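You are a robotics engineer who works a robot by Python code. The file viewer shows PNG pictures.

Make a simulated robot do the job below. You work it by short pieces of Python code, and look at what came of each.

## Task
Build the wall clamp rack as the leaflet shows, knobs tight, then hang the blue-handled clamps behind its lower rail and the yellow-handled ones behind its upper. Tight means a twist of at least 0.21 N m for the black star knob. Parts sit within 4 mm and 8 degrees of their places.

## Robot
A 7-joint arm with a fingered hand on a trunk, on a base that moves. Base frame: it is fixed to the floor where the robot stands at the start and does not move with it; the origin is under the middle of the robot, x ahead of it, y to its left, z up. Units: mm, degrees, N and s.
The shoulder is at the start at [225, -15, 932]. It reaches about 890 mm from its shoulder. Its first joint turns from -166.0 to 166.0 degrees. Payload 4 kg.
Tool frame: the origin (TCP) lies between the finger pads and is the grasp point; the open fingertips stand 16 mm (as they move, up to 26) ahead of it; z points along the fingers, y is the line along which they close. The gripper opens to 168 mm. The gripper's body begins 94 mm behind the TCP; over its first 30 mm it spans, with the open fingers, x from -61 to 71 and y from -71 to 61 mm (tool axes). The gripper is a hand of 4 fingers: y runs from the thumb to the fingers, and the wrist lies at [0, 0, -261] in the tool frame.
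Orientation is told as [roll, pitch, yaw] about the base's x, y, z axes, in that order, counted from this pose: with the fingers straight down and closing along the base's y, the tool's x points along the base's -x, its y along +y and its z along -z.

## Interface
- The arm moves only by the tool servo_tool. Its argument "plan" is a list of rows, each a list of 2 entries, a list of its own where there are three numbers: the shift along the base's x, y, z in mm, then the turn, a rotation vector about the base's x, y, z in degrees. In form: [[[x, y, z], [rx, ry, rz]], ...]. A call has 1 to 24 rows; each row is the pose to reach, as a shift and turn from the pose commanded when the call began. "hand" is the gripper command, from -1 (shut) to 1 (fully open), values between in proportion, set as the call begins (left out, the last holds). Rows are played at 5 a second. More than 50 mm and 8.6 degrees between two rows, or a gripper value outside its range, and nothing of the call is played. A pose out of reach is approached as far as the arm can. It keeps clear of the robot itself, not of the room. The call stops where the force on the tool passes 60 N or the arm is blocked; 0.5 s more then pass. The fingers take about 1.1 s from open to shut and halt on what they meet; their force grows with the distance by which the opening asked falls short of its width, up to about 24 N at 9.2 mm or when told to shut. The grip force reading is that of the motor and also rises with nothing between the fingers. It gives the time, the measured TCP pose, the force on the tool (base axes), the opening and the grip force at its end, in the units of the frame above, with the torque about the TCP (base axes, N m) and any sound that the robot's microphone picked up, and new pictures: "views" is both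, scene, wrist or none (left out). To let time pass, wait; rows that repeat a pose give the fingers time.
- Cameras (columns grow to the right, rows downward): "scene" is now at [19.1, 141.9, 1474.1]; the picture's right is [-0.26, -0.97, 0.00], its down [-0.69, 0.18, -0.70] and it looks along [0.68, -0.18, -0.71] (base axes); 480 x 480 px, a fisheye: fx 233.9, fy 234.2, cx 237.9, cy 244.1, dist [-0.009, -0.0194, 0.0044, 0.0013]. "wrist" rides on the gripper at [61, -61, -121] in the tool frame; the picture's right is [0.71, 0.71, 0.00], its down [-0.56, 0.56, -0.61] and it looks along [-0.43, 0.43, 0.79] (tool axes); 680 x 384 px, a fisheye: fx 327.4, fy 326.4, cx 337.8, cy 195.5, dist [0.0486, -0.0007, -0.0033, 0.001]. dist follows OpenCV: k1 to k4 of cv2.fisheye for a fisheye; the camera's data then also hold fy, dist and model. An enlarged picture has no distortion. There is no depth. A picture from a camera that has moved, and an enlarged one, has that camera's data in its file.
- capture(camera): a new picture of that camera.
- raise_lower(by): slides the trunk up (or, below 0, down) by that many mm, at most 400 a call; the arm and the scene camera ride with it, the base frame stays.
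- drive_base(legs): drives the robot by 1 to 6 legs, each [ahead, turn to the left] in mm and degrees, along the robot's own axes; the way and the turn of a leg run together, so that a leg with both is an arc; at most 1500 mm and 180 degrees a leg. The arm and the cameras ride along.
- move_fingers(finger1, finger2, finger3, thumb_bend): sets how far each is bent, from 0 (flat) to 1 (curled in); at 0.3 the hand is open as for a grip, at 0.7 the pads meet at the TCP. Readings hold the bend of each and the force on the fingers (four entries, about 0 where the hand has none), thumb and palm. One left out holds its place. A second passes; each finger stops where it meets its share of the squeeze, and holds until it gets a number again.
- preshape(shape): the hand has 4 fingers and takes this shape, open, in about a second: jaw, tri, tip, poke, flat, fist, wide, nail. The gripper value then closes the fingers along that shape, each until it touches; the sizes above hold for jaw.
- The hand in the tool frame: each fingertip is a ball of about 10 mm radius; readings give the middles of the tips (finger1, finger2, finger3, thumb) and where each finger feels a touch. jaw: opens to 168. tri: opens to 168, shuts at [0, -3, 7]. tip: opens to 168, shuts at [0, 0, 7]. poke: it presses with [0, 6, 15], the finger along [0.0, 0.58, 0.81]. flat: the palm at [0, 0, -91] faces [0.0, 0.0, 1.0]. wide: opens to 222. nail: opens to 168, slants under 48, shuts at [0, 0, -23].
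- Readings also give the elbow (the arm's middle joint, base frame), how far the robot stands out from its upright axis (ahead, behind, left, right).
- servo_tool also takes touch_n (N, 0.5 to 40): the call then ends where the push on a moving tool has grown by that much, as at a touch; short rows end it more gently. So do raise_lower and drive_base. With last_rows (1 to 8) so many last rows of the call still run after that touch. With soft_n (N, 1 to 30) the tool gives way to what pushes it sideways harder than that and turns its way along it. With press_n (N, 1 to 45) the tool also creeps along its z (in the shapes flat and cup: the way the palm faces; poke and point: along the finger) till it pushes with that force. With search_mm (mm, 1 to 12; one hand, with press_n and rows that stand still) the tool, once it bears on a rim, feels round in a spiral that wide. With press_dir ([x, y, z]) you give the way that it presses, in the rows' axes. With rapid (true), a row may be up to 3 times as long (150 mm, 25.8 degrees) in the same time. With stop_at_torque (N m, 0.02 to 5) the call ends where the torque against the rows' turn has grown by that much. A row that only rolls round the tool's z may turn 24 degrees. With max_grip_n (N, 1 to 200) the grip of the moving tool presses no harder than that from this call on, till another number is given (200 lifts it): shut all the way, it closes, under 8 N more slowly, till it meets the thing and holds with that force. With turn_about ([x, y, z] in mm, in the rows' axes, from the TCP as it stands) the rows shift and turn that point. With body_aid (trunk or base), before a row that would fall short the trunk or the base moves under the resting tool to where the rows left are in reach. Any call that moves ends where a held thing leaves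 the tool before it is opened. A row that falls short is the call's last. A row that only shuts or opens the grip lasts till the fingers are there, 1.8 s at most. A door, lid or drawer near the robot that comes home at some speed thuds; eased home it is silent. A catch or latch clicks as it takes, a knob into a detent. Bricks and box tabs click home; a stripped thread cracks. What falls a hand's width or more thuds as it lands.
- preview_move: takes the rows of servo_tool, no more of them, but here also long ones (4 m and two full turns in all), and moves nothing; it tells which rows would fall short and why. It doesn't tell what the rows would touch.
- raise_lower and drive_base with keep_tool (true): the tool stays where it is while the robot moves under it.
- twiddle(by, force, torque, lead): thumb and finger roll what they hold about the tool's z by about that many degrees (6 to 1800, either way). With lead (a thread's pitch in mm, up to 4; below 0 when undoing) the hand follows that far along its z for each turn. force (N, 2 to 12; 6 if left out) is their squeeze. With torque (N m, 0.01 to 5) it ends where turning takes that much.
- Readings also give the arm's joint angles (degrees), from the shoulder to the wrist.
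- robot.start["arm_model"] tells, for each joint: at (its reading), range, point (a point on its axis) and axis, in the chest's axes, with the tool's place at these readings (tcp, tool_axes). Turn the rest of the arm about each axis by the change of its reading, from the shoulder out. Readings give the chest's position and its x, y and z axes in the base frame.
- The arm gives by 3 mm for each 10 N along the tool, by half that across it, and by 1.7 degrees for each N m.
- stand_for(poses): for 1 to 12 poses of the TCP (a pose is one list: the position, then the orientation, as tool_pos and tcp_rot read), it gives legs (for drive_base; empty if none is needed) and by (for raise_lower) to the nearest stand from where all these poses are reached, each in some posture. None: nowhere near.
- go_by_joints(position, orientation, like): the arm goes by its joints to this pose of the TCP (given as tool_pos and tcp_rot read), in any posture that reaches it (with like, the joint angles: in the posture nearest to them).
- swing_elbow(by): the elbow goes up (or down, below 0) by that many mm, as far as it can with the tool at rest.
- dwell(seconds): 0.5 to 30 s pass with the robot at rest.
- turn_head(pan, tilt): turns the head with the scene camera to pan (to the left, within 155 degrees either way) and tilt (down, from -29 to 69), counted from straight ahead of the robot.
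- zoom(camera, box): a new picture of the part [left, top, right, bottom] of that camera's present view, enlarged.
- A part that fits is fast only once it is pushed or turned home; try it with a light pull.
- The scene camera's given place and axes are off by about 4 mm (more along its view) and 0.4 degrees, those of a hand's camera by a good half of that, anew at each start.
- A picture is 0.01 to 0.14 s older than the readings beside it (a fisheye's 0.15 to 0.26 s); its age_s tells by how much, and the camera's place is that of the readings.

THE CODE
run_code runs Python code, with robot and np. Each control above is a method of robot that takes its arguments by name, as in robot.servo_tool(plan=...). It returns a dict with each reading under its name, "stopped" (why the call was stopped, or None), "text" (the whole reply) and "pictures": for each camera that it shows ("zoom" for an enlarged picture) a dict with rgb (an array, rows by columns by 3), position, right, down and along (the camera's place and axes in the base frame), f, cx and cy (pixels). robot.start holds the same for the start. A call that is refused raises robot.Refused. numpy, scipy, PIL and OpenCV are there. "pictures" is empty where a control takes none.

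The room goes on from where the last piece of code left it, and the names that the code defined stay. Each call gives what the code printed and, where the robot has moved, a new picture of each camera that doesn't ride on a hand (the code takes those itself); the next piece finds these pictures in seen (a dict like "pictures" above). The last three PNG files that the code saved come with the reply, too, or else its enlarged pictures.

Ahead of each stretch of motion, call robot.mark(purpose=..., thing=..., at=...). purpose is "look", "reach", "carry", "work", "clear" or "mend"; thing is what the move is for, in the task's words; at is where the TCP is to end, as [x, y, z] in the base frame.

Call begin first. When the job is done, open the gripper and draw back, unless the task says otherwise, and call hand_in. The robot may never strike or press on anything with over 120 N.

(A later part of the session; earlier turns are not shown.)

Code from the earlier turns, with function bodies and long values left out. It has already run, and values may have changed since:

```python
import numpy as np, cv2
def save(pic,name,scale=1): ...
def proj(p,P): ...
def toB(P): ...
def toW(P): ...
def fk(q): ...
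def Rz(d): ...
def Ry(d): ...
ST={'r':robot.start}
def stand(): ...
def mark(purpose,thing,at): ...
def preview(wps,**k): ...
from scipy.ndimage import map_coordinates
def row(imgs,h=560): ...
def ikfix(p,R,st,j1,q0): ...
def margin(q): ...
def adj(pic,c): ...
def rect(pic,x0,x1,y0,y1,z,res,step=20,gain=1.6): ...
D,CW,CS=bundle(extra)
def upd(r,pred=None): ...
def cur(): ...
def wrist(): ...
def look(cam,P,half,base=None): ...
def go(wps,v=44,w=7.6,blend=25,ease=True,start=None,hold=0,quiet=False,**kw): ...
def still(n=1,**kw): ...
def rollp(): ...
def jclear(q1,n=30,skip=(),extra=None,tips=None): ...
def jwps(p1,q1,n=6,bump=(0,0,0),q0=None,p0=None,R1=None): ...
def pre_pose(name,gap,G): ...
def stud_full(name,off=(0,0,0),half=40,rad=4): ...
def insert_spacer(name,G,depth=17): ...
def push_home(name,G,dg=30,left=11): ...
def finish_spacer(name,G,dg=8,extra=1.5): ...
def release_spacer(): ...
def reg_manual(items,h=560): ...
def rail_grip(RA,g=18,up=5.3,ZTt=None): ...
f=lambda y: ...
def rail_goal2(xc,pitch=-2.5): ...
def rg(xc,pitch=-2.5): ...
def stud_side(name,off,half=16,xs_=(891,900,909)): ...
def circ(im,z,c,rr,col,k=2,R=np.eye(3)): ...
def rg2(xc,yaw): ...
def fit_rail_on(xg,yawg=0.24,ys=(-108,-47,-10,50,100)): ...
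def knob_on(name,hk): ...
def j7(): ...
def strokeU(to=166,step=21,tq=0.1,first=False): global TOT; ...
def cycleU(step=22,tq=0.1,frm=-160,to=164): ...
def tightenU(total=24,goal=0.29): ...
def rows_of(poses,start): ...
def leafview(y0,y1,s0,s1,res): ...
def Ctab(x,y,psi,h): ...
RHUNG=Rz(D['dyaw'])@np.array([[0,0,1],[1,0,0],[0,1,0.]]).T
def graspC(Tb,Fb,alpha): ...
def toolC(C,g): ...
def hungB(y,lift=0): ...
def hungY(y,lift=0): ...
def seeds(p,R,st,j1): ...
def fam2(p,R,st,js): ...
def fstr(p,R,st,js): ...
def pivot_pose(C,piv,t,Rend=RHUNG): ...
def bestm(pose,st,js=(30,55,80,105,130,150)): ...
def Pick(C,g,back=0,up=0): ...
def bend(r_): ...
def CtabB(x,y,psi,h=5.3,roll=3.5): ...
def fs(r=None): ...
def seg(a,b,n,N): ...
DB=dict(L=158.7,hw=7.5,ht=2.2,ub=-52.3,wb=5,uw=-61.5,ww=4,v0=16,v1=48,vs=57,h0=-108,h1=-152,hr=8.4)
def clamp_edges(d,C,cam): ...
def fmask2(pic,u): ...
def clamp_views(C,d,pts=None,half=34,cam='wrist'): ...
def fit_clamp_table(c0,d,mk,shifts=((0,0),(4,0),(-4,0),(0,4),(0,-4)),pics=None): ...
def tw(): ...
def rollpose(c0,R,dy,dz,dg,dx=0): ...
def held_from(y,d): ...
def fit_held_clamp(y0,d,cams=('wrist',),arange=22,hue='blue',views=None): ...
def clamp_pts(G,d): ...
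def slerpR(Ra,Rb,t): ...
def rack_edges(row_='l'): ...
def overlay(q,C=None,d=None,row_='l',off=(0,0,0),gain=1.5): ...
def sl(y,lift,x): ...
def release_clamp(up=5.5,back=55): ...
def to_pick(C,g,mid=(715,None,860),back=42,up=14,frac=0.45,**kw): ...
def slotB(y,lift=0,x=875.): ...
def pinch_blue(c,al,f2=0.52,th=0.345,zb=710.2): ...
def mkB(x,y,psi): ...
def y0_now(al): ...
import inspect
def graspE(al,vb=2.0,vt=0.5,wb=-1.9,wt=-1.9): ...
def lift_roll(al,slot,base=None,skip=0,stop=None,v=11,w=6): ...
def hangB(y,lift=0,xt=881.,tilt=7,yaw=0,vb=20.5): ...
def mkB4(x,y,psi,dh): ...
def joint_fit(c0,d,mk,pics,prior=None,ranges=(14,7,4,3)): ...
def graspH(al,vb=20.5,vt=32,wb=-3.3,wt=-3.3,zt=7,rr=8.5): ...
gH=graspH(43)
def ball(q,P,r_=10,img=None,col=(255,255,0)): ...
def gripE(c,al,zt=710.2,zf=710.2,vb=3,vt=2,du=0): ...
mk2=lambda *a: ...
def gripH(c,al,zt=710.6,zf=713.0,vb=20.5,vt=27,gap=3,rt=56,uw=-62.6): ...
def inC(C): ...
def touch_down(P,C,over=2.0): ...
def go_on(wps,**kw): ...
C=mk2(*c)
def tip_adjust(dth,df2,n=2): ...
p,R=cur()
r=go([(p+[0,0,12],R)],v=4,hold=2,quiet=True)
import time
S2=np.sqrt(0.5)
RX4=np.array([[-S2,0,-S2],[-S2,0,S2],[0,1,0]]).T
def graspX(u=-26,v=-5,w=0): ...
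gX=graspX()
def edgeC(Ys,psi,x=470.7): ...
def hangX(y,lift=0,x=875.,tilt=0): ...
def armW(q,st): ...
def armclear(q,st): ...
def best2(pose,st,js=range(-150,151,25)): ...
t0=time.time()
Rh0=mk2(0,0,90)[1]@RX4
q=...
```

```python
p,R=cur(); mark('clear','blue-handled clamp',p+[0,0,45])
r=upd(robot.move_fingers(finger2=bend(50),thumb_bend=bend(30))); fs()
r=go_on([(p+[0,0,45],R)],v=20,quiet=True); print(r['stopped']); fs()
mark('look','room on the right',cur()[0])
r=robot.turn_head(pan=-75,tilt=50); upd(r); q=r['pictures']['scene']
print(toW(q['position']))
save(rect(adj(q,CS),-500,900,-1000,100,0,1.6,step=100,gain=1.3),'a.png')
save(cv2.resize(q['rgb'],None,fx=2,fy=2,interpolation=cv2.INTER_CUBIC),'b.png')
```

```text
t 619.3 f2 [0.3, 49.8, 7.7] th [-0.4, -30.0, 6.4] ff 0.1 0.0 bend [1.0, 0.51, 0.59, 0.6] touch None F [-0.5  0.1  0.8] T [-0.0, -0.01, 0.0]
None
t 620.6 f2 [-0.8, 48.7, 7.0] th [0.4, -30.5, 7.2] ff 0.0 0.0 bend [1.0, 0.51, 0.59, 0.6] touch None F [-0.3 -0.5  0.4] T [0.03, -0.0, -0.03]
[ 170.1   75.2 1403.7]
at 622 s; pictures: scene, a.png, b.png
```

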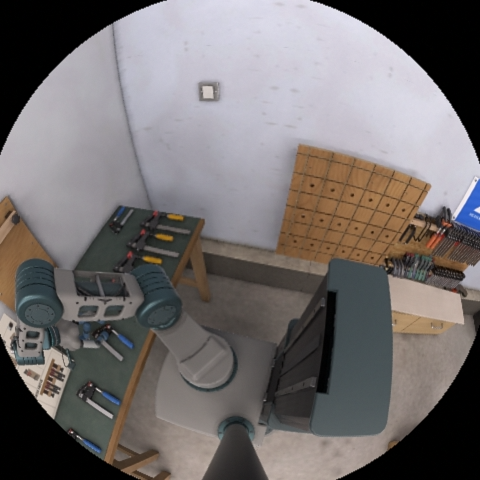

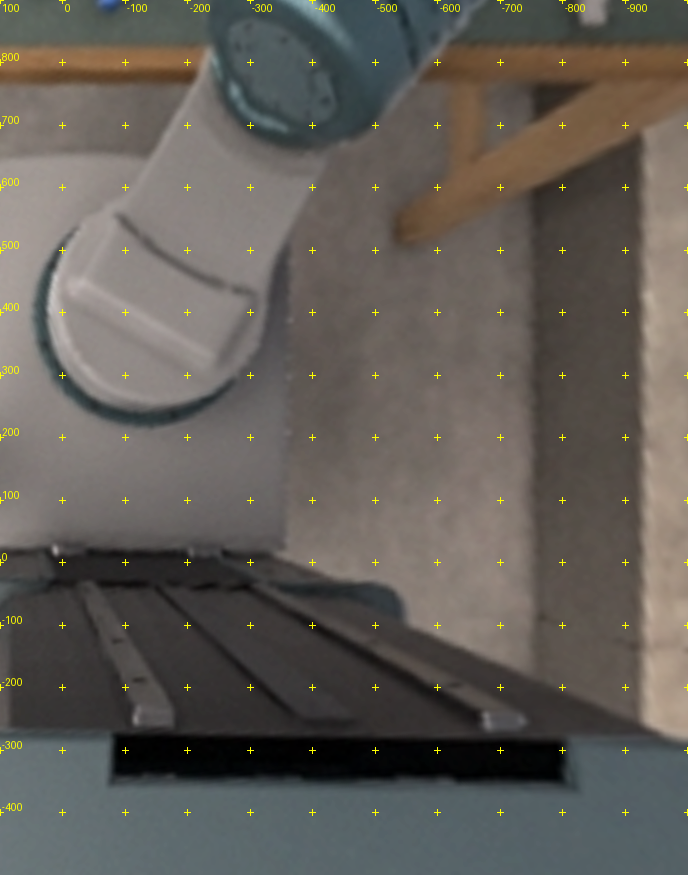

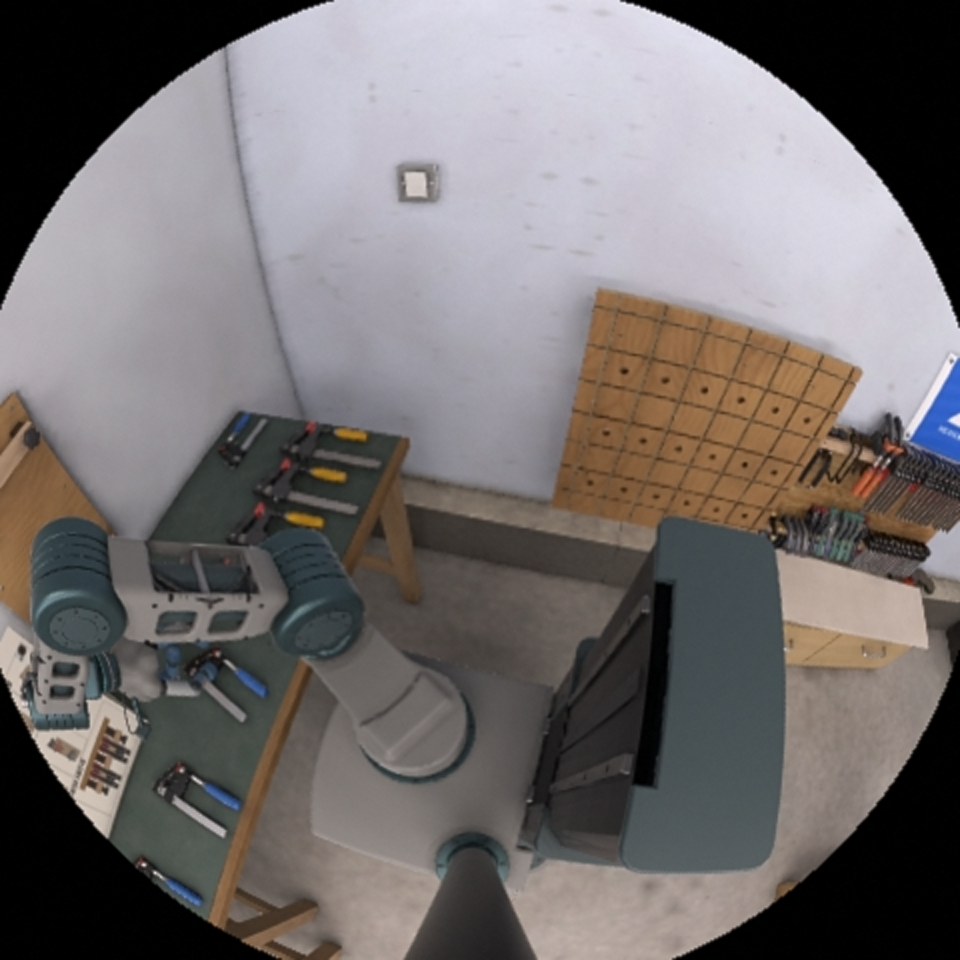

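```python
r=robot.turn_head(pan=-15.1,tilt=45.3); upd(r)
def graspX(u=-24,v=-6,w=0,k=0): return np.array([u,v-8.,w]),RX4@Rz(90*k)
def edgeC(Ys,psi=135,ne=-40): return mk2(499+ne,Ys,psi)
def allq(pose,st,js=range(-160,161,20)):
    return [q for q in fam2(*pose,st,js) if q is not None and armclear(q,st)>10]
def mq(q): return min(margin(np.r_[q[:6],0]),q[3]-5)
for Y0,Ys,ch in ((-380,110,860),(-260,250,860),(-120,390,860),(30,530,860),(30,530,780)):
    st_=(208,Y0,90,ch); g=graspX(); print(st_,Ys)
    for nm,pose in (('pick',toolC(edgeC(Ys),g)),('hang',toolC(hangX(20,0),g)),('up',toolC(hangX(-70,112),g))):
        qs_=sorted(allq(pose,st_),key=lambda q:-mq(q))
        print('  ',nm,' | '.join('%d:%s'%(mq(q),np.round(q).astype(int).tolist()) for q in qs_[:3]))
```

```text
(208, -380, 90, 860) 110
   pick 18:[-60, 108, 56, 129, 35, -96, 169] | 13:[-80, 121, 59, 117, 44, -85, 179] | 7:[-40, 93, 55, 140, 28, -107, 161]
   hang 51:[-20, 83, 53, 70, 30, -29, -119] | 46:[0, 60, 42, 91, 38, -36, -110] | 34:[20, 33, 36, 104, 50, -38, -99]
   up 51:[0, 75, 23, 96, 17, -27, -127] | 39:[-20, 96, 35, 76, 15, -20, -130] | 36:[20, 50, 13, 110, 24, -31, -122]
(208, -260, 90, 860) 250
   pick 20:[-60, 106, 55, 126, 31, -92, 165] | 16:[-80, 118, 60, 113, 48, -81, -178] | 8:[-40, 90, 54, 138, 23, -104, 157]
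   hang 43:[0, 80, 34, 103, 15, -46, -124] | 35:[-20, 100, 44, 85, 12, -38, -127] | 28:[20, 54, 26, 118, 26, -52, -114]
   up 38:[0, 97, 21, 98, -8, -29, -139] | 32:[20, 76, 9, 114, -8, -33, -139] | 26:[120, -82, 14, 113, 57, -22, -105]
(208, -120, 90, 860) 390
   pick 20:[-60, 106, 55, 126, 31, -92, 165] | 16:[-80, 118, 60, 113, 48, -81, -178] | 8:[-40, 90, 54, 138, 23, -104, 157]
   hang 29:[20, 90, 27, 117, -32, -50, -160] | 28:[0, 107, 36, 101, -24, -44, -152] | 22:[140, -97, 34, 112, 62, -35, -88]
   up 31:[20, 104, 20, 102, -38, -26, -154] | 29:[40, 85, 9, 117, -41, -29, -158] | 24:[140, -80, 6, 120, 36, -31, -115]
(208, 30, 90, 860) 530
   pick 19:[-60, 107, 55, 127, 33, -94, 167] | 14:[-80, 120, 59, 115, 45, -83, 179] | 8:[-40, 92, 54, 139, 26, -105, 159]
   hang 22:[20, 113, 41, 96, -54, -32, -171] | 22:[40, 96, 33, 113, -62, -35, 178] | 16:[140, -70, 20, 131, 37, -56, -104]
   up 26:[40, 104, 30, 88, -58, -16, -158] | 24:[80, 62, 8, 121, -59, -23, -168] | 23:[60, 85, 19, 106, -61, -19, -165]
(208, 30, 90, 780) 530
   pick -4:[-100, 140, 42, 114, 13, -66, 146] | -5:[-80, 140, 43, 123, -49, -69, 88] | -6:[100, -135, 52, 129, 91, -10, -135]
   hang 31:[40, 95, 20, 111, -53, -28, -166] | 23:[20, 112, 30, 93, -47, -24, -159] | 21:[60, 74, 10, 126, -54, -31, -171]
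   up 30:[80, 61, 1, 110, -53, -13, -151] | 29:[40, 104, 25, 76, -55, -7, -145] | 28:[100, 31, -8, 119, -43, -15, -149]
at 624 s; pictures: scene
```

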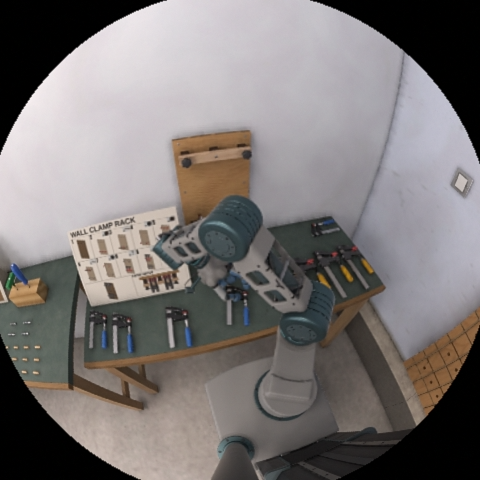

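```python
C=mk2(697,15,-14)
qs=[adj(look('scene',C[0]+C[1]@np.array(pt),60),CS) for pt in [(-110,25,0)]]
cS,im=fit_clamp_table((695,15,-14),DB,mk2,pics=qs,shifts=((0,0),(5,0),(-5,0),(0,5),(0,-5),(0,10),(0,-10)))
cW,im2=fit_clamp_table(cS+[2,0,0],DB,mk2,shifts=((0,0),(2,0),(0,2),(0,-2)),pics=clamp_views(mk2(*cS),DB,pts=[(-72,15,0),(-135,10,0)],half=30))
save(np.hstack([im,im2]),'a.png')
# flat outlines: (u,v,radius)
def line(a,b,r_,n): return [(*(np.array(a)+(np.array(b)-np.array(a))*t),r_) for t in np.linspace(0,1,n)]
OB=np.array(line((-6,0),(-152,0),7.5,22)+line((-11,-3),(-45,-3),9.5,5)+line((-12,5),(-33,59),8,8)+line((-55,15),(-57,55),7,6)+line((-38,57),(-155,57),9,16),float)
OY=np.array(line((-10,0),(-234,0),10,26)+line((-14,-4),(-72,-8),13,6)+line((-14,8),(-40,72),12,8)+line((-62,20),(-62,68),11,6)+line((-45,70),(-180,70),13,14),float)
def flat(c,O):
    e=np.array([np.cos(np.radians(c[2])),np.sin(np.radians(c[2]))]); v=np.array([e[1],-e[0]])
    return np.c_[np.array(c[:2])+O[:,:1]*e+O[:,1:2]*v,O[:,2]]
LAY={'B1':((707,557,0),OB),'B2':((677.5,456.7,0),OB),'B3':((667,251,-2),OB),'B6':((843,-418,90),OB),'Y1':((753,-126,0),OY),'Y2':((747,-244,2),OY),'Y3':((748,-376,0),OY),'Y4':((748,-494,0),OY)}
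def sweep(keys,me,O=OB,cen=(-38,26),caps=((-38,-32),(-38,86),(-90,26),(12,26))):
    """keys: (x,y,psi) of the head's middle; clearance of the clamp and the finger caps from the other clamps"""
    A=np.vstack([O,[(*k,13) for k in caps]])-[*cen,0]; best={}
    for a,b in zip(keys[:-1],keys[1:]):
        for t in np.linspace(0,1,15):
            P=flat(np.array(a)+(np.array(b)-np.array(a))*t,A)
            for n,(c_,O2) in LAY.items():
                if n!=me:
                    Q=flat(c_,O2); best[n]=min(best.get(n,999),(np.linalg.norm(P[:,None,:2]-Q[None,:,:2],axis=2)-P[:,None,2]-Q[None,:,2]).min())
            k=(P[:,1]>140)&(P[:,1]<585)
            if k.any(): best['leaf']=min(best.get('leaf',999),(731-P[k,0]-P[k,2]).min())
    print('sweep:',' '.join('%s %.0f'%kv for kv in sorted(best.items(),key=lambda a:a[1])[:3]))
def cen_of(c,cen=(-38,26)): return (*flat(c,np.array([[*cen,0.]]))[0,:2],c[2])
c5=(cS+cW)/2+[1,0,0]; k5=[cen_of(c5),(625,45,45),(575,70,100),cen_of((459,110,135))]; print(np.round(k5,1)); sweep(k5,'B5')
LAY['B5']=((459,110,135),OB)
k3=[cen_of(LAY['B3'][0]),(632,275,35),(600,280,90),cen_of((459,250,135))]; sweep(k3,'B3'); old3=LAY['B3']; LAY['B3']=((459,250,135),OB)
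k2=[cen_of(LAY['B2'][0]),(635,400,0),(615,400,45),(590,410,90),cen_of((459,390,135))]; sweep(k2,'B2',caps=((-90,26),(12,26))); old2=LAY['B2']; LAY['B2']=((459,390,135),OB)
k1=[cen_of(LAY['B1'][0]),(640,545,40),(600,550,90),cen_of((459,530,135))]; sweep(k1,'B1')
LAY['B3']=old3; LAY['B2']=old2
```

```text
clamp (array([696.9,  18.4, -14.3]), 0.5073298816198525, 173)
clamp (array([700.5,  17.3, -14.6]), 0.6343344457158068, 103)
[[656.4   2.2 -14.5]
 [625.   45.   45. ]
 [575.   70.  100. ]
 [504.3 101.5 135. ]]
sweep: B3 32 Y1 42 Y2 160
sweep: B5 25 leaf 39 B2 48
sweep: B1 18 B3 23 leaf 28
sweep: leaf -1 B2 25 B3 142
at 624 s; pictures: a.png
```

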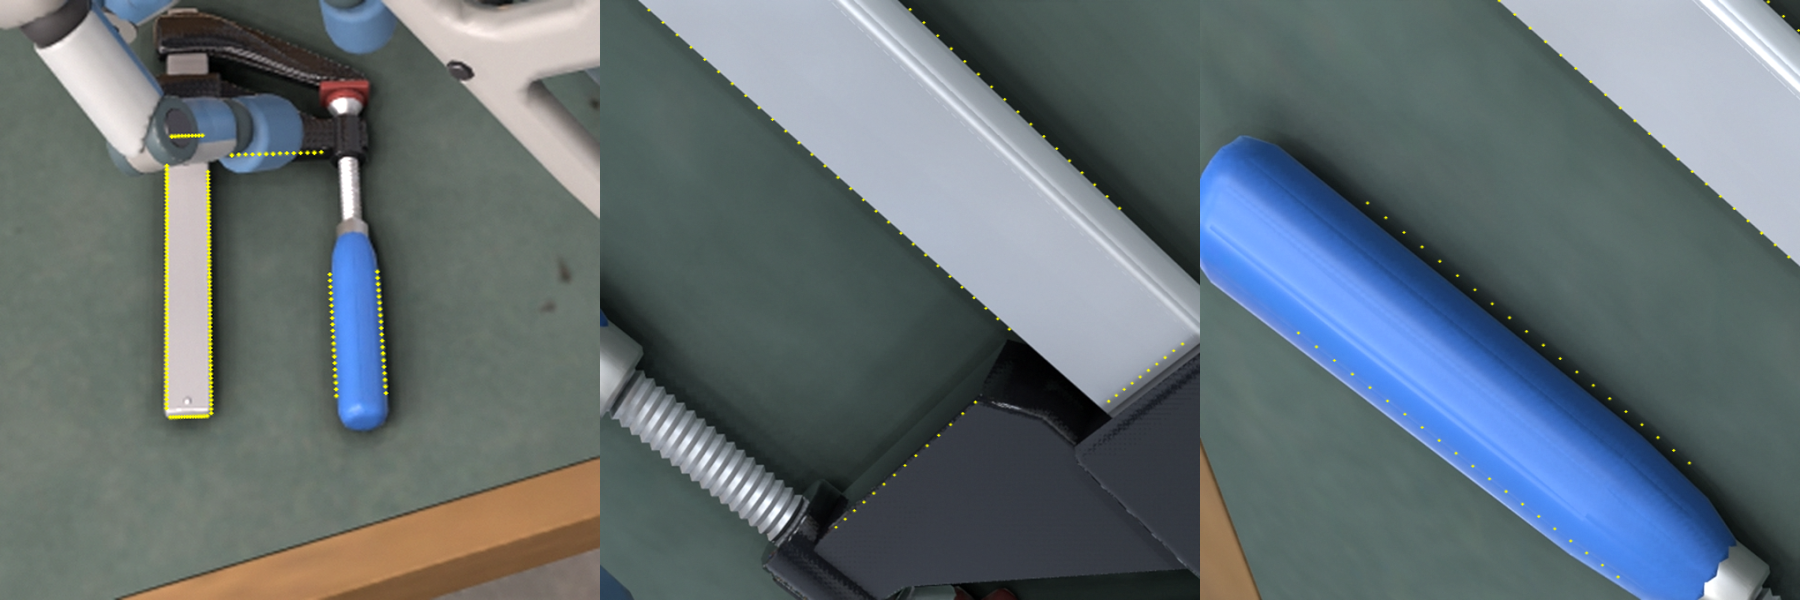

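```python
CEN=(-42,26.5)
def vert(k,z=720.3,dy=-90): 
    a=np.radians(k[2]+dy); y=np.array([np.cos(a),np.sin(a),0]); zz=np.array([0,0,-1.]); return np.array([k[0],k[1],z]),np.array([np.cross(y,zz),y,zz]).T
def hv(r_): return float((r_-10)/42-1)
c=np.array([699.5,18,-14.5]); C=mk2(*c); k0=cen_of(c,CEN)
A=vert(k0,746); p,R=cur(); wps=[((p+A[0])/2+[0,0,12],slerpR(R,A[1],0.55)),A]
pv=preview(wps)
mark('reach','blue-handled clamp',vert(k0)[0])
r=go(wps,hand=hv(56),hold=2,quiet=True); print(r['stopped'],r['joint angles'],r['fingertips'],r['shape'],r["joints allow a turn about the tool's z of"])
cW,im2=fit_clamp_table(c,DB,mk2,shifts=((0,0),(2,0),(0,2),(0,-2)),pics=clamp_views(C,DB,pts=[(-62,15,0),(-135,20,0)],half=36))
save(im2,'a.png'); save(wrist()['rgb'],'b.png')
```

```text
13 rows; every row is in reach
fingertips at the last pose, as now bent (base frame): [[623.0, 95.0, 798.0], [640.0, 43.0, 739.0], [614.0, 96.0, 739.0], [649.0, 123.0, 739.0]]
None [94.0, -119.5, 35.6, 88.9, 0.0, 55.7, 129.1] [[55.0, -0.3, 7.1], [-0.4, 55.5, 7.1], [-55.0, 0.1, 7.4], [0.0, -56.7, 6.4]] jaw [40.0, -300.0]
clamp (array([698.8,  17.9, -14.9]), 1.0866966088049246, 102)
at 627 s; pictures: scene, a.png, b.png
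```

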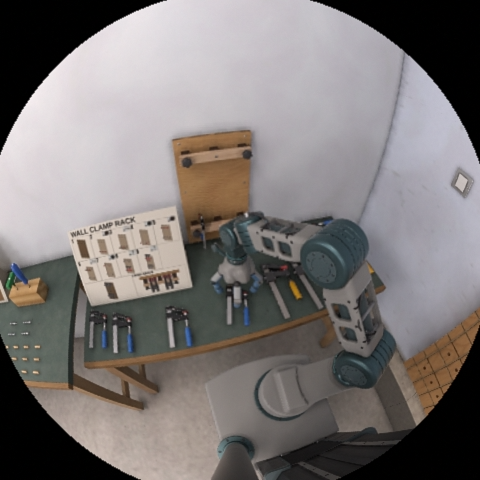

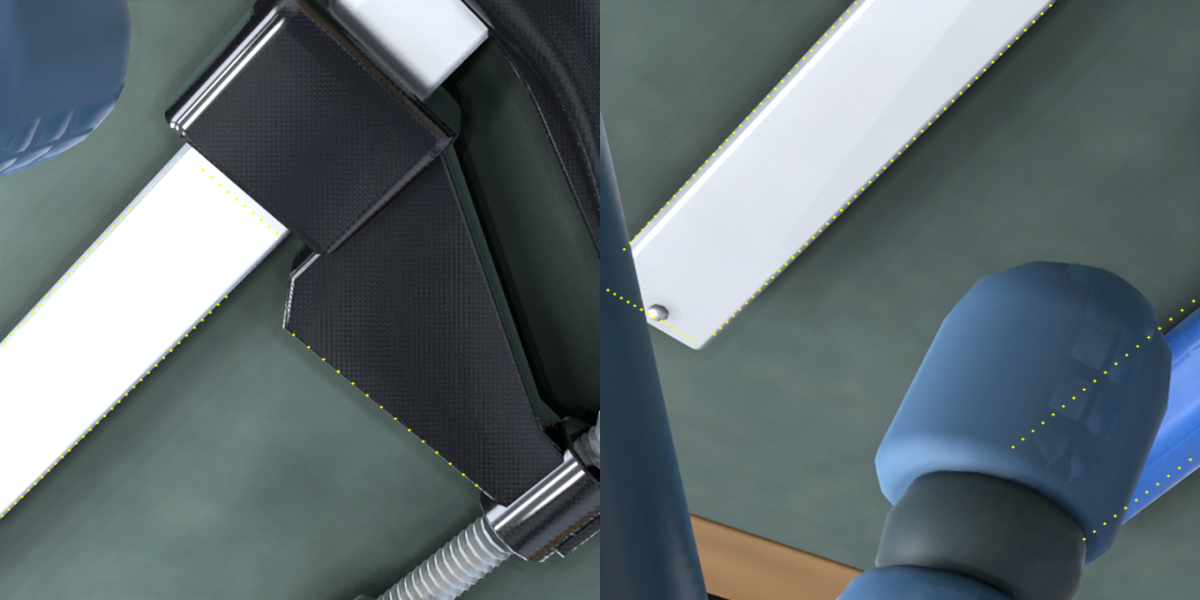

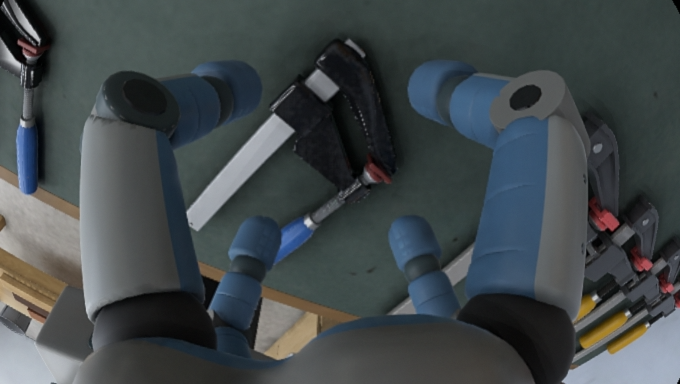

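```python
def fall():
    r=ST['r']; print('t',r['clock'],'tips',np.round(r['fingertips'],0).tolist(),'ff',r['finger forces'],'F',np.round(toW(r.get('mean force',r['contact_force'])),1),'T',np.round(toW(r['wrist_torque']),2).tolist(),r['stopped'] or '')
    if r.get('touch'): print('   touch-middle',[None if t is None else (np.array(t)-m).round(1).tolist() for t,m in zip(r['touch'],r['fingertips'])])
c=(c+cW)/2; C=mk2(*c); k0=cen_of(c,CEN)
r=go([vert(k0,720.3)],v=16,quiet=True,hold=1); fall(); print(cur()[0])
r=still(2,hand=-1,max_grip_n=10); r=still(2); fall()
cW,im2=fit_clamp_table(c,DB,mk2,shifts=((0,0),(2,0),(0,2),(0,-2)),pics=clamp_views(C,DB,pts=[(-62,15,0),(-135,20,0)],half=36))
save(im2,'a.png'); save(wrist()['rgb'],'b.png')
```

```text
t 628.0 tips [[55.0, -0.0, 7.0], [-0.0, 56.0, 7.0], [-55.0, 0.0, 7.0], [0.0, -57.0, 6.0]] ff [0.0, 0.0, 0.1, 0.0, 0.0, 0.0] F [ 0.  -0.4 -0.3] T [0.01, -0.01, 0.0] 
[651.5   3.1 719.8]
t 630.4 tips [[40.0, -0.0, 7.0], [-0.0, 47.0, 7.0], [-28.0, -0.0, 8.0], [-0.0, -46.0, 7.0]] ff [2.1, 2.2, 2.5, 0.0, 3.2, 0.0] F [-0.1  0.1  0. ] T [-0.01, 0.0, -0.01] 
   touch-middle [[-6.6, -2.1, 1.1], [3.4, -6.9, -0.1], [8.2, 0.2, 0.6], [0.3, 8.8, 0.9]]
clamp (array([699.8,  17.9, -14.5]), 0.4875838751355859, 89)
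at 630 s; pictures: scene, a.png, b.png
```

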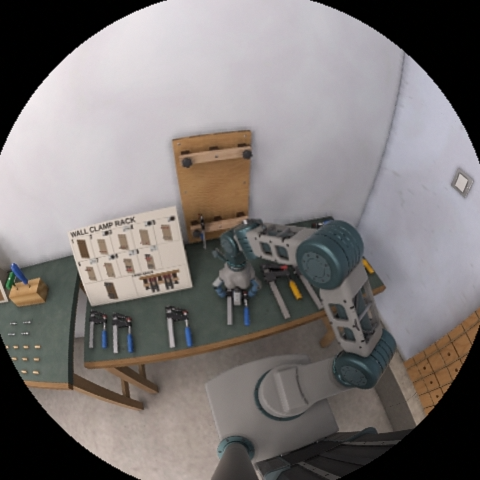

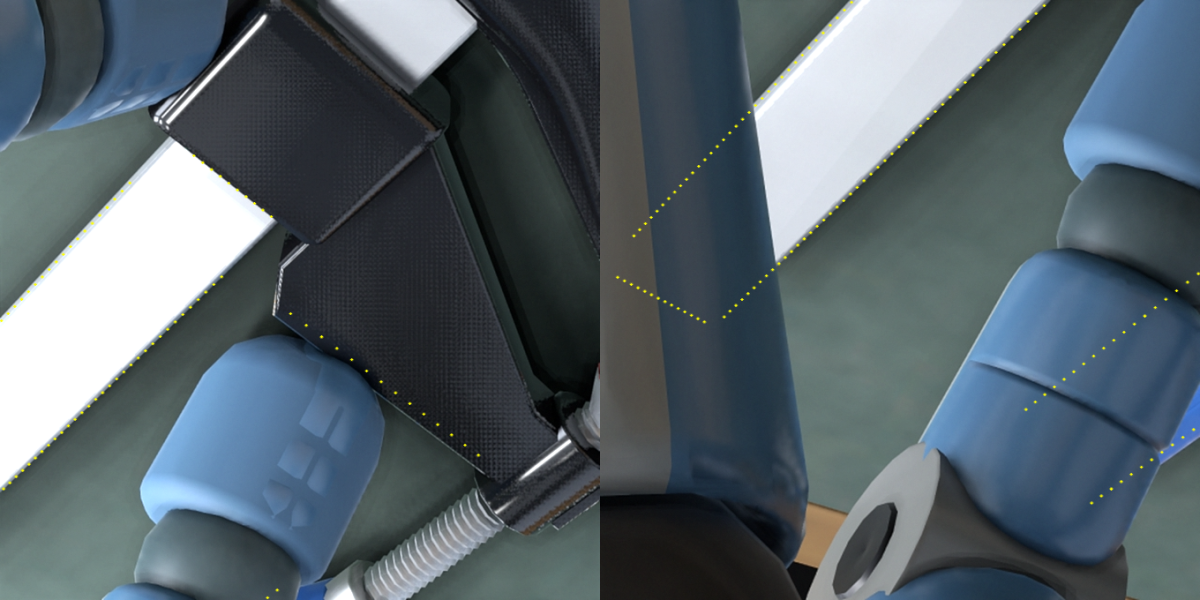

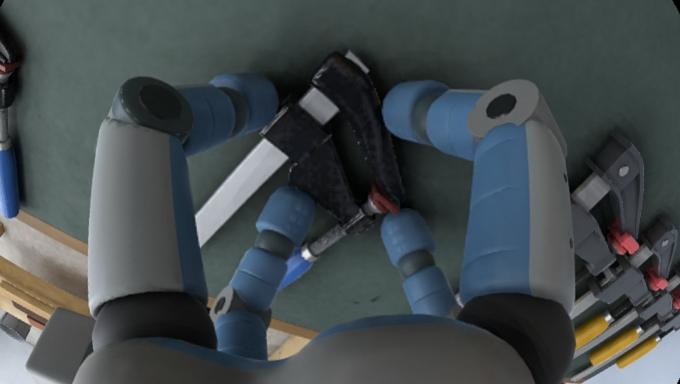

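```python
def slide(keys,cfit,dy=-90,z=720.6,v=30,w=7.5,mk=None,cen=None):
    """keys: poses (x,y,psi) of the head's middle; the grip as it is now"""
    cen=cen or CEN; k0=cen_of(cfit,cen); p,R=cur(); wps=[]
    for k in keys:
        Q=Rz(k[2]-k0[2]); d=p-[k0[0],k0[1],p[2]]; wps.append((np.array([k[0],k[1],z])+Q@d,vert(k,dy=dy)[1]))
    mark('carry','clamp to the bench edge',wps[-1][0])
    pv=preview(wps,v=v,w=w,blend=20)
    if 'every row' not in pv['text']: return None
    r=go(wps,v=v,w=w,blend=20,hold=2,quiet=True); print(r['joint angles']); fall(); return r
c=(c+cW)/2; ce=(459,110,135)
r=slide([(622,45,45),(575,68,100),cen_of(ce,CEN)],c)
C=mk2(*ce)
cW,im2=fit_clamp_table(ce,DB,mk2,shifts=((0,0),(2,0),(0,2),(0,-2)),pics=clamp_views(C,DB,pts=[(-62,15,0),(-125,10,0)],half=36))
save(im2,'a.png'); save(wrist()['rgb'],'b.png')
```

```text
22 rows; every row is in reach
fingertips at the last pose, as now bent (base frame): [[458.0, 192.0, 714.0], [519.0, 205.0, 714.0], [513.0, 150.0, 714.0], [463.0, 130.0, 714.0]]
[59.2, -118.5, 14.6, 128.9, -0.2, 36.4, 13.0]
t 635.7 tips [[36.0, 0.0, 5.0], [-0.0, 44.0, 6.0], [-26.0, -0.0, 6.0], [-0.0, -43.0, 6.0]] ff [3.7, 2.7, 2.7, 0.0, 3.4, 0.1] F [ 2.  -1.2  5. ] T [-0.02, 0.04, -0.03] 
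   touch-middle [[-4.5, -2.6, 6.2], [3.2, -2.7, 5.1], [5.9, 0.6, 5.4], [0.4, 5.9, 4.2]]
clamp (array([457.1, 103. , 139.6]), 0.5664873271612989, 42)
at 636 s; pictures: scene, a.png, b.png
```

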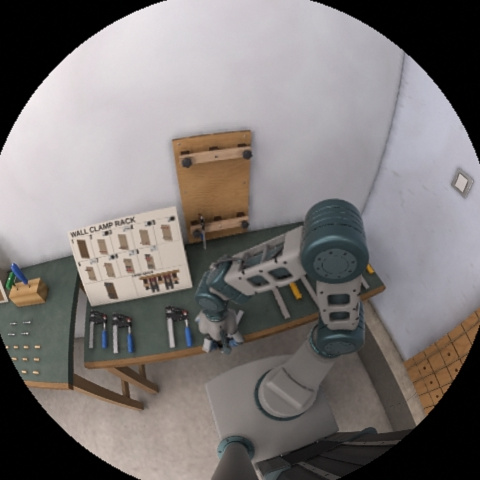

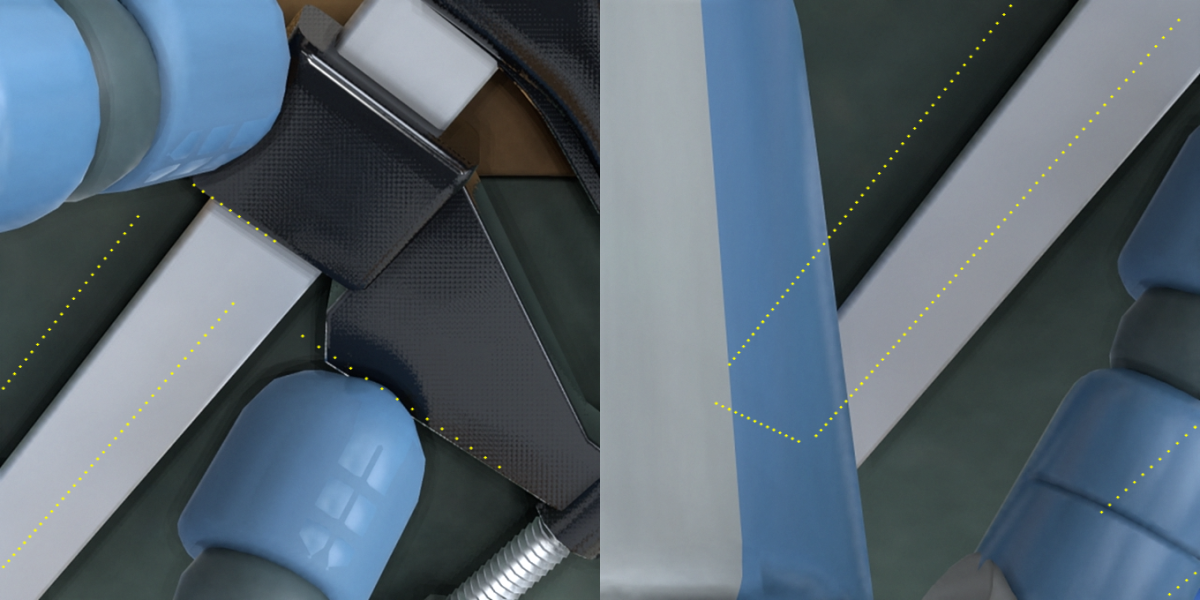

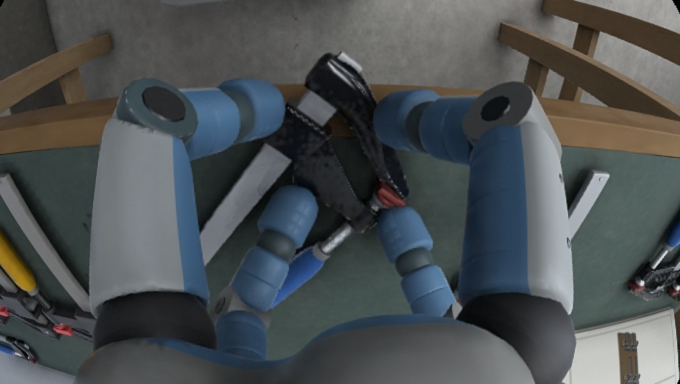

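```python
print(cur())
pics=clamp_views(C,DB,pts=[(-62,15,0),(-115,10,0)],half=36)
best=[]
cW,im2=fit_clamp_table((462,109,139),DB,mk2,shifts=((0,0),(2,2),(4,4),(-2,-2)),pics=pics)
save(im2,'a.png')
q=wrist()
def edge_x(Y):
    out=[]
    for y_ in Y:
        q=adj(look('wrist',np.array([499,y_,700.]),14),CW); xs=np.arange(490,510,0.1); u=proj(q,toB(np.c_[xs,np.full(len(xs),y_),np.full(len(xs),700.)]))
        im=cv2.GaussianBlur(q['rgb'].astype('f4'),(0,0),3); s=map_coordinates(im[...,0]-im[...,1],[u[:,1],u[:,0]],order=1); out.append(round(float(xs[np.argmin(np.gradient(s))]),1))
    return out
print(edge_x([-10,230,260]))
save(rect(adj(look('wrist',np.array([505,100,705.]),70),CW),440,580,40,170,706,0.2,step=10,gain=1.5),'b.png')
```

```text
(array([508.4,  98.6, 722.7]), array([[-0.7,  0.7, -0. ],
       [ 0.7,  0.7,  0. ],
       [ 0. ,  0. , -1. ]]))
clamp (array([460. , 106.5, 140.7]), 0.48120105364761667, 116)
[502.4, 498.6, 498.6]
at 636 s; pictures: a.png, b.png
```

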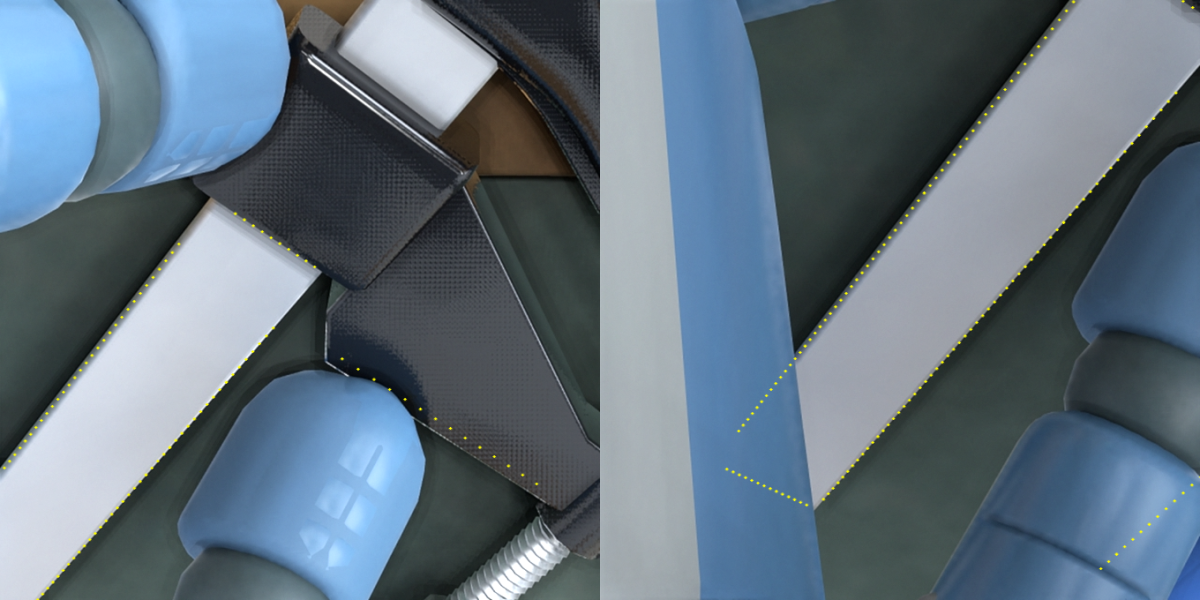

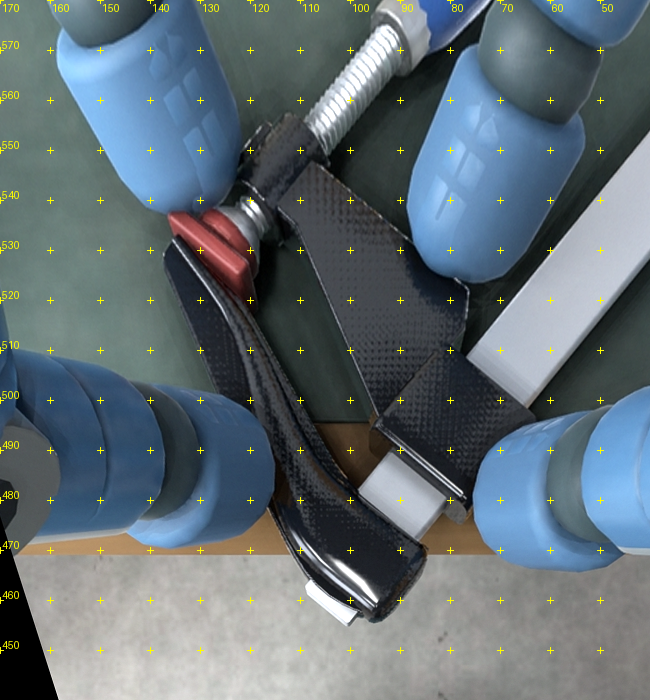

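```python
p,R=cur()
r=go([(p+[-3.5,0,-1.5],Rz(-5)@R)],v=5,w=2.5,hold=1,quiet=True); fall()
mark('clear','blue-handled clamp',p+[-3.5,0,30])
r=still(3,hand=hv(56)); fall()
p,R=cur(); r=go_on([(p+[0,0,26],R)],v=16,hold=2,quiet=True); fall()
ce=(457,109,137); C=mk2(*ce)
cW,im2=fit_clamp_table(ce,DB,mk2,shifts=((0,0),(2,2),(4,4),(-2,-2)),pics=clamp_views(C,DB,pts=[(-62,15,0),(-125,15,0)],half=36))
save(im2,'a.png')
save(rect(adj(look('wrist',np.array([505,100,705.]),70),CW),440,580,40,170,706,0.2,step=10,gain=1.5),'b.png')
```

```text
t 637.2 tips [[36.0, 0.0, 5.0], [-0.0, 44.0, 6.0], [-26.0, -0.0, 6.0], [-0.0, -43.0, 6.0]] ff [4.6, 3.4, 3.5, 0.0, 3.2, 0.0] F [ 1.7 -0.4  8.4] T [0.07, 0.02, 0.06] 
   touch-middle [[-4.9, -1.5, 6.2], [0.1, -3.1, 5.5], [4.5, -0.5, 5.2], [1.8, 6.8, 3.5]]
t 639.5 tips [[56.0, 0.0, 6.0], [0.0, 56.0, 7.0], [-55.0, 0.0, 7.0], [0.0, -56.0, 6.0]] ff [0.0, 0.0, 0.0, 0.0, 0.1, 0.0] F [ 0.4 -0.4  1.6] T [0.02, 0.01, 0.06] 
t 640.5 tips [[56.0, 0.0, 6.0], [0.0, 56.0, 7.0], [-55.0, 0.0, 7.0], [0.0, -56.0, 6.0]] ff [0.0, 0.0, 0.0, 0.1, 0.0, 0.0] F [ 0.3 -0.   0.3] T [-0.01, 0.03, -0.01] 
clamp (array([459.6, 108.6, 136.7]), 0.53416087369012, 118)
at 641 s; pictures: scene, a.png, b.png
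```

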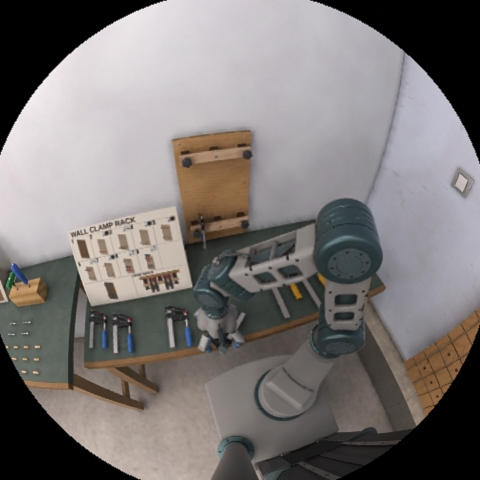

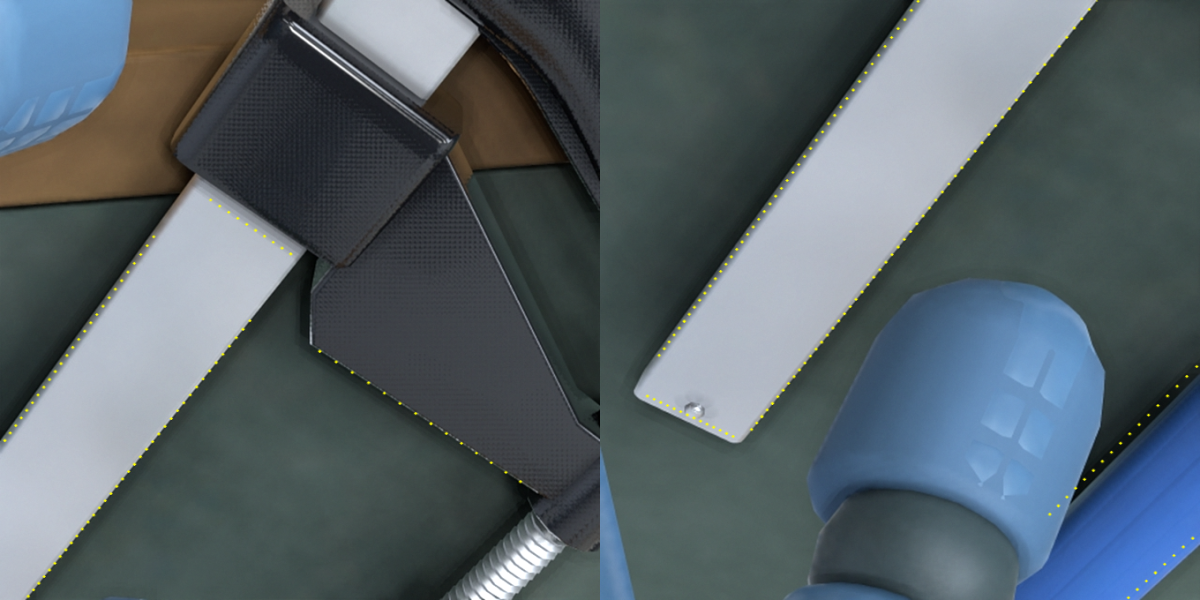

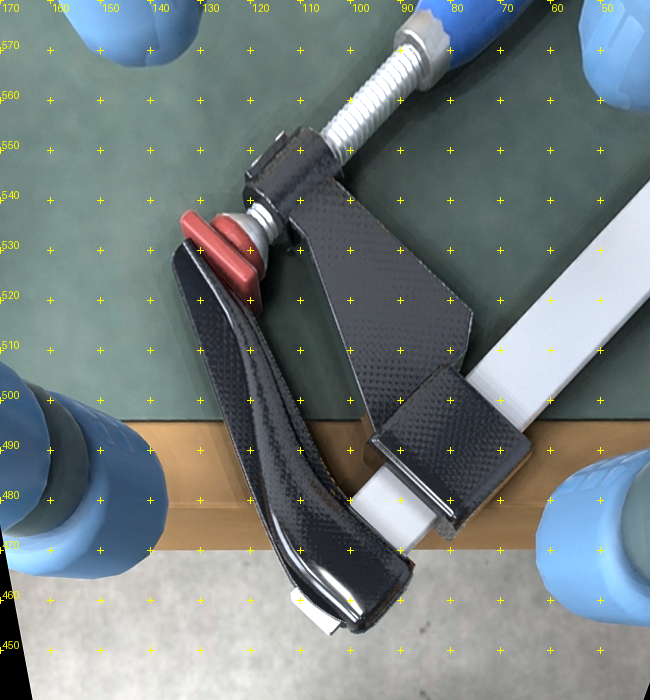

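```python
LAY['B5']=((459.2,108.6,136.7),OB)
gX=graspX(k=-1); print(np.round(gX[1]@[61,-61,-121]))
for Y0 in (-380,-350):
    st_=(208,Y0,90,948); print(st_)
    Pk=toolC(mk2(*LAY['B5'][0]),gX)
    for nm,pose in (('pick',Pk),('pre',(Pk[0]-45*Pk[1][:,2],Pk[1])),('lift',(Pk[0]+[0,0,120],Pk[1])),('hang',toolC(hangX(20,0),gX)),('up',toolC(hangX(-70,112),gX)),('B6',vert(cen_of(LAY['B6'][0],CEN)))):
        qs_=sorted(allq(pose,st_),key=lambda q:-mq(q))
        print('  ',nm,' | '.join('%d:%s'%(mq(q),np.round(q).astype(int).tolist()) for q in qs_[:3]))
```

```text
[  86. -121.   -0.]
(208, -380, 90, 948)
   pick 9:[40, -110, 104, 137, 70, 11, -162] | 1:[60, -117, 96, 129, 83, 8, -179] | -6:[80, -126, 92, 118, 91, 0, 164]
   pre 1:[40, -134, 98, 139, 48, 24, -159] | 0:[60, -136, 93, 132, 69, 20, -177] | -4:[20, -139, 106, 142, 19, 22, -143]
   lift -6:[80, -126, 65, 143, 91, 0, 162] | -8:[100, -136, 63, 128, 93, -10, 146] | -9:[60, -117, 71, 156, 83, 8, -179]
   hang 50:[-20, 83, 65, 66, 34, -36, 157] | 39:[0, 59, 56, 87, 45, -44, 169] | 24:[20, 32, 53, 100, 60, -44, -175]
   up 46:[0, 74, 32, 101, 21, -41, 149] | 39:[-20, 96, 43, 82, 17, -33, 145] | 31:[20, 48, 24, 115, 32, -45, 159]
   B6 50:[100, 3, 55, 60, 0, 65, -13] | 45:[80, 29, 60, 51, 0, 69, -19] | 44:[120, -24, 58, 54, 0, 68, -6]
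(208, -350, 90, 948)
   pick 5:[60, -130, 98, 134, 72, 15, -172] | 3:[40, -132, 104, 140, 48, 18, -154] | -2:[80, -134, 93, 124, 86, 6, 172]
   pre -12:[60, -148, 93, 135, 57, 27, -170] | -14:[40, -149, 96, 141, 32, 30, -153] | -14:[80, -149, 91, 127, 76, 18, 174]
   lift -2:[80, -134, 66, 149, 86, 6, 170] | -8:[100, -141, 64, 136, 92, -5, 154] | -13:[60, -130, 72, 161, 71, 14, -170]
   hang 48:[-20, 87, 62, 72, 31, -40, 156] | 42:[0, 63, 54, 92, 42, -47, 168] | 28:[-40, 106, 78, 38, 26, -24, 146]
   up 44:[0, 80, 31, 103, 14, -43, 144] | 34:[-20, 100, 41, 84, 12, -35, 142] | 29:[20, 54, 22, 118, 23, -48, 153]
   B6 48:[100, 6, 57, 56, 0, 67, -16] | 44:[120, -20, 60, 51, 0, 69, -10] | 37:[80, 32, 64, 43, 0, 73, -22]
at 641 s; pictures: none, as the robot has not moved
```

```python
def famc(pose,st,q0,js):
    out=[]; js=np.array(js,float); i0=np.argmin(abs(js-q0[0]))
    for rng in (range(i0,len(js)),range(i0-1,-1,-1)):
        q=np.array(q0,float)
        for i in rng:
            g=q.copy(); g[1]+=g[0]-js[i]; g[0]=js[i]; s=ikfix(*pose,st,js[i],g)
            if s is not None: out.append(s); q=s
    return sorted(out,key=lambda q:-mq(q))
def showq(nm,qs_,n=2): print('  ',nm,' | '.join('%d:%s'%(mq(q),np.round(q).astype(int).tolist()) for q in qs_[:n]))
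qP=np.array([-60,108,56,129,35,-96,79.])
for X0,Y0,ch in ((208,-380,948),(208,-380,860),(208,-380,800),(160,-380,860),(120,-380,860)):
    st_=(X0,Y0,90,ch); print(st_); Pk=toolC(mk2(*LAY['B5'][0]),gX)
    for nm,pose in (('pick',Pk),('pre',(Pk[0]-35*Pk[1][:,2],Pk[1])),('pre-up',(Pk[0]-35*Pk[1][:,2]+[0,0,50],Pk[1])),('lift',(Pk[0]+[20,0,60],Pk[1])),('lift2',(Pk[0]+[80,0,140],Rz(-15)@Pk[1]))):
        showq(nm,famc(pose,st_,qP,range(-110,-19,10)))
    showq('B6',sorted(allq(vert(cen_of(LAY['B6'][0],CEN)),st_),key=lambda q:-mq(q)))
```

```text
(208, -380, 90, 948)
   pick 17:[-70, 117, 76, 108, 38, -96, 83] | 13:[-60, 110, 76, 114, 36, -102, 80]
   pre 11:[-70, 120, 75, 116, 30, -103, 74] | 8:[-80, 127, 75, 112, 28, -98, 72]
   pre-up 14:[-70, 119, 64, 125, 32, -101, 76] | 8:[-80, 126, 64, 120, 31, -95, 75]
   lift 18:[-70, 116, 69, 111, 65, -93, 110] | 16:[-60, 110, 66, 119, 52, -98, 96]
   lift2 28:[-60, 105, 50, 118, 50, -72, 93] | 20:[-70, 115, 50, 112, 39, -68, 81]
   B6 50:[100, 3, 55, 60, 0, 65, -13] | 45:[80, 29, 60, 51, 0, 69, -19]
(208, -380, 90, 860)
   pick 20:[-70, 115, 59, 121, 51, -92, 95] | 17:[-60, 108, 57, 128, 44, -97, 88]
   pre 16:[-70, 118, 56, 130, 37, -98, 81] | 11:[-60, 111, 56, 135, 36, -104, 79]
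   pre-up 13:[-80, 121, 48, 130, 53, -88, 97] | 11:[-70, 116, 46, 136, 48, -93, 92]
   lift 11:[-50, 100, 47, 135, 63, -97, 107] | 5:[-60, 107, 53, 127, 79, -93, 123]
   lift2 22:[-60, 112, 27, 125, 13, -62, 56] | 16:[-70, 119, 31, 118, 18, -58, 60]
   B6 36:[100, 3, 49, 52, 0, 78, -13] | 33:[120, -24, 53, 45, 0, 82, -6]
(208, -380, 90, 800)
   pick 13:[-60, 105, 47, 133, 61, -92, 105] | 6:[-50, 99, 44, 140, 50, -97, 94]
   pre 14:[-80, 120, 47, 131, 59, -87, 103] | 10:[-70, 115, 44, 136, 51, -92, 96]
   pre-up 3:[-70, 111, 41, 139, 81, -88, 125] | 1:[-60, 105, 35, 145, 66, -92, 111]
   lift 0:[-40, 89, 35, 146, 75, -96, 119] | -6:[-30, 80, 29, 153, 63, -97, 107]
   lift2 21:[-60, 113, 16, 124, 8, -51, 51] | 16:[-50, 106, 12, 131, 4, -53, 47]
   B6 24:[100, 2, 50, 39, 2, 91, -14] | 17:[120, -24, 58, 25, 0, 97, -6]
(160, -380, 90, 860)
   pick 13:[-50, 103, 63, 121, 65, -101, 109] | 9:[-40, 96, 60, 129, 55, -106, 98]
   pre 13:[-60, 113, 61, 124, 60, -101, 104] | 13:[-70, 119, 65, 117, 71, -96, 115]
   pre-up 11:[-50, 105, 50, 136, 63, -103, 107] | 11:[-60, 112, 53, 129, 73, -99, 117]
   lift 9:[-30, 87, 48, 138, 66, -105, 110] | 5:[-40, 96, 53, 129, 79, -103, 123]
   lift2 20:[-50, 114, 29, 121, -12, -60, 34] | 19:[-40, 109, 26, 128, -23, -63, 24]
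   B6 
(120, -380, 90, 860)
   pick 7:[-40, 98, 66, 117, 77, -105, 121] | 6:[-30, 90, 62, 126, 64, -108, 107]
   pre 8:[-50, 109, 65, 119, 74, -106, 118] | 4:[-40, 101, 62, 126, 64, -110, 107]
   pre-up 7:[-40, 100, 53, 132, 73, -108, 117] | 3:[-30, 92, 50, 139, 64, -111, 107]
   lift 6:[-20, 81, 50, 134, 73, -108, 117] | -2:[-30, 90, 55, 125, 86, -107, 131]
   lift2 23:[-40, 111, 31, 118, -25, -57, 23] | 21:[-30, 105, 29, 125, -35, -60, 14]
   B6
at 641 s; pictures: none, as the robot has not moved
```

```python
p,R=cur(); Pk=toolC(mk2(*LAY['B5'][0]),gX)
mark('reach','blue-handled clamp',Pk[0])
r=go([(p+[-25,0,55],R)],hand=hv(28),quiet=True)
r=upd(robot.drive_base(legs=[[0,91.0]])); print(r['stopped'],stand(),r['robot x, y, heading'],r['stands out'],cur()[0])
```

```text
None (np.float64(208.12603014383876), np.float64(-12.726569709309846), 90.0, np.float64(946.7)) [206.0, 13.8, 97.9] [334.0, 259.0, 267.0, 267.0] [ 91.7 255.6 799.6]
at 646 s; pictures: scene
```

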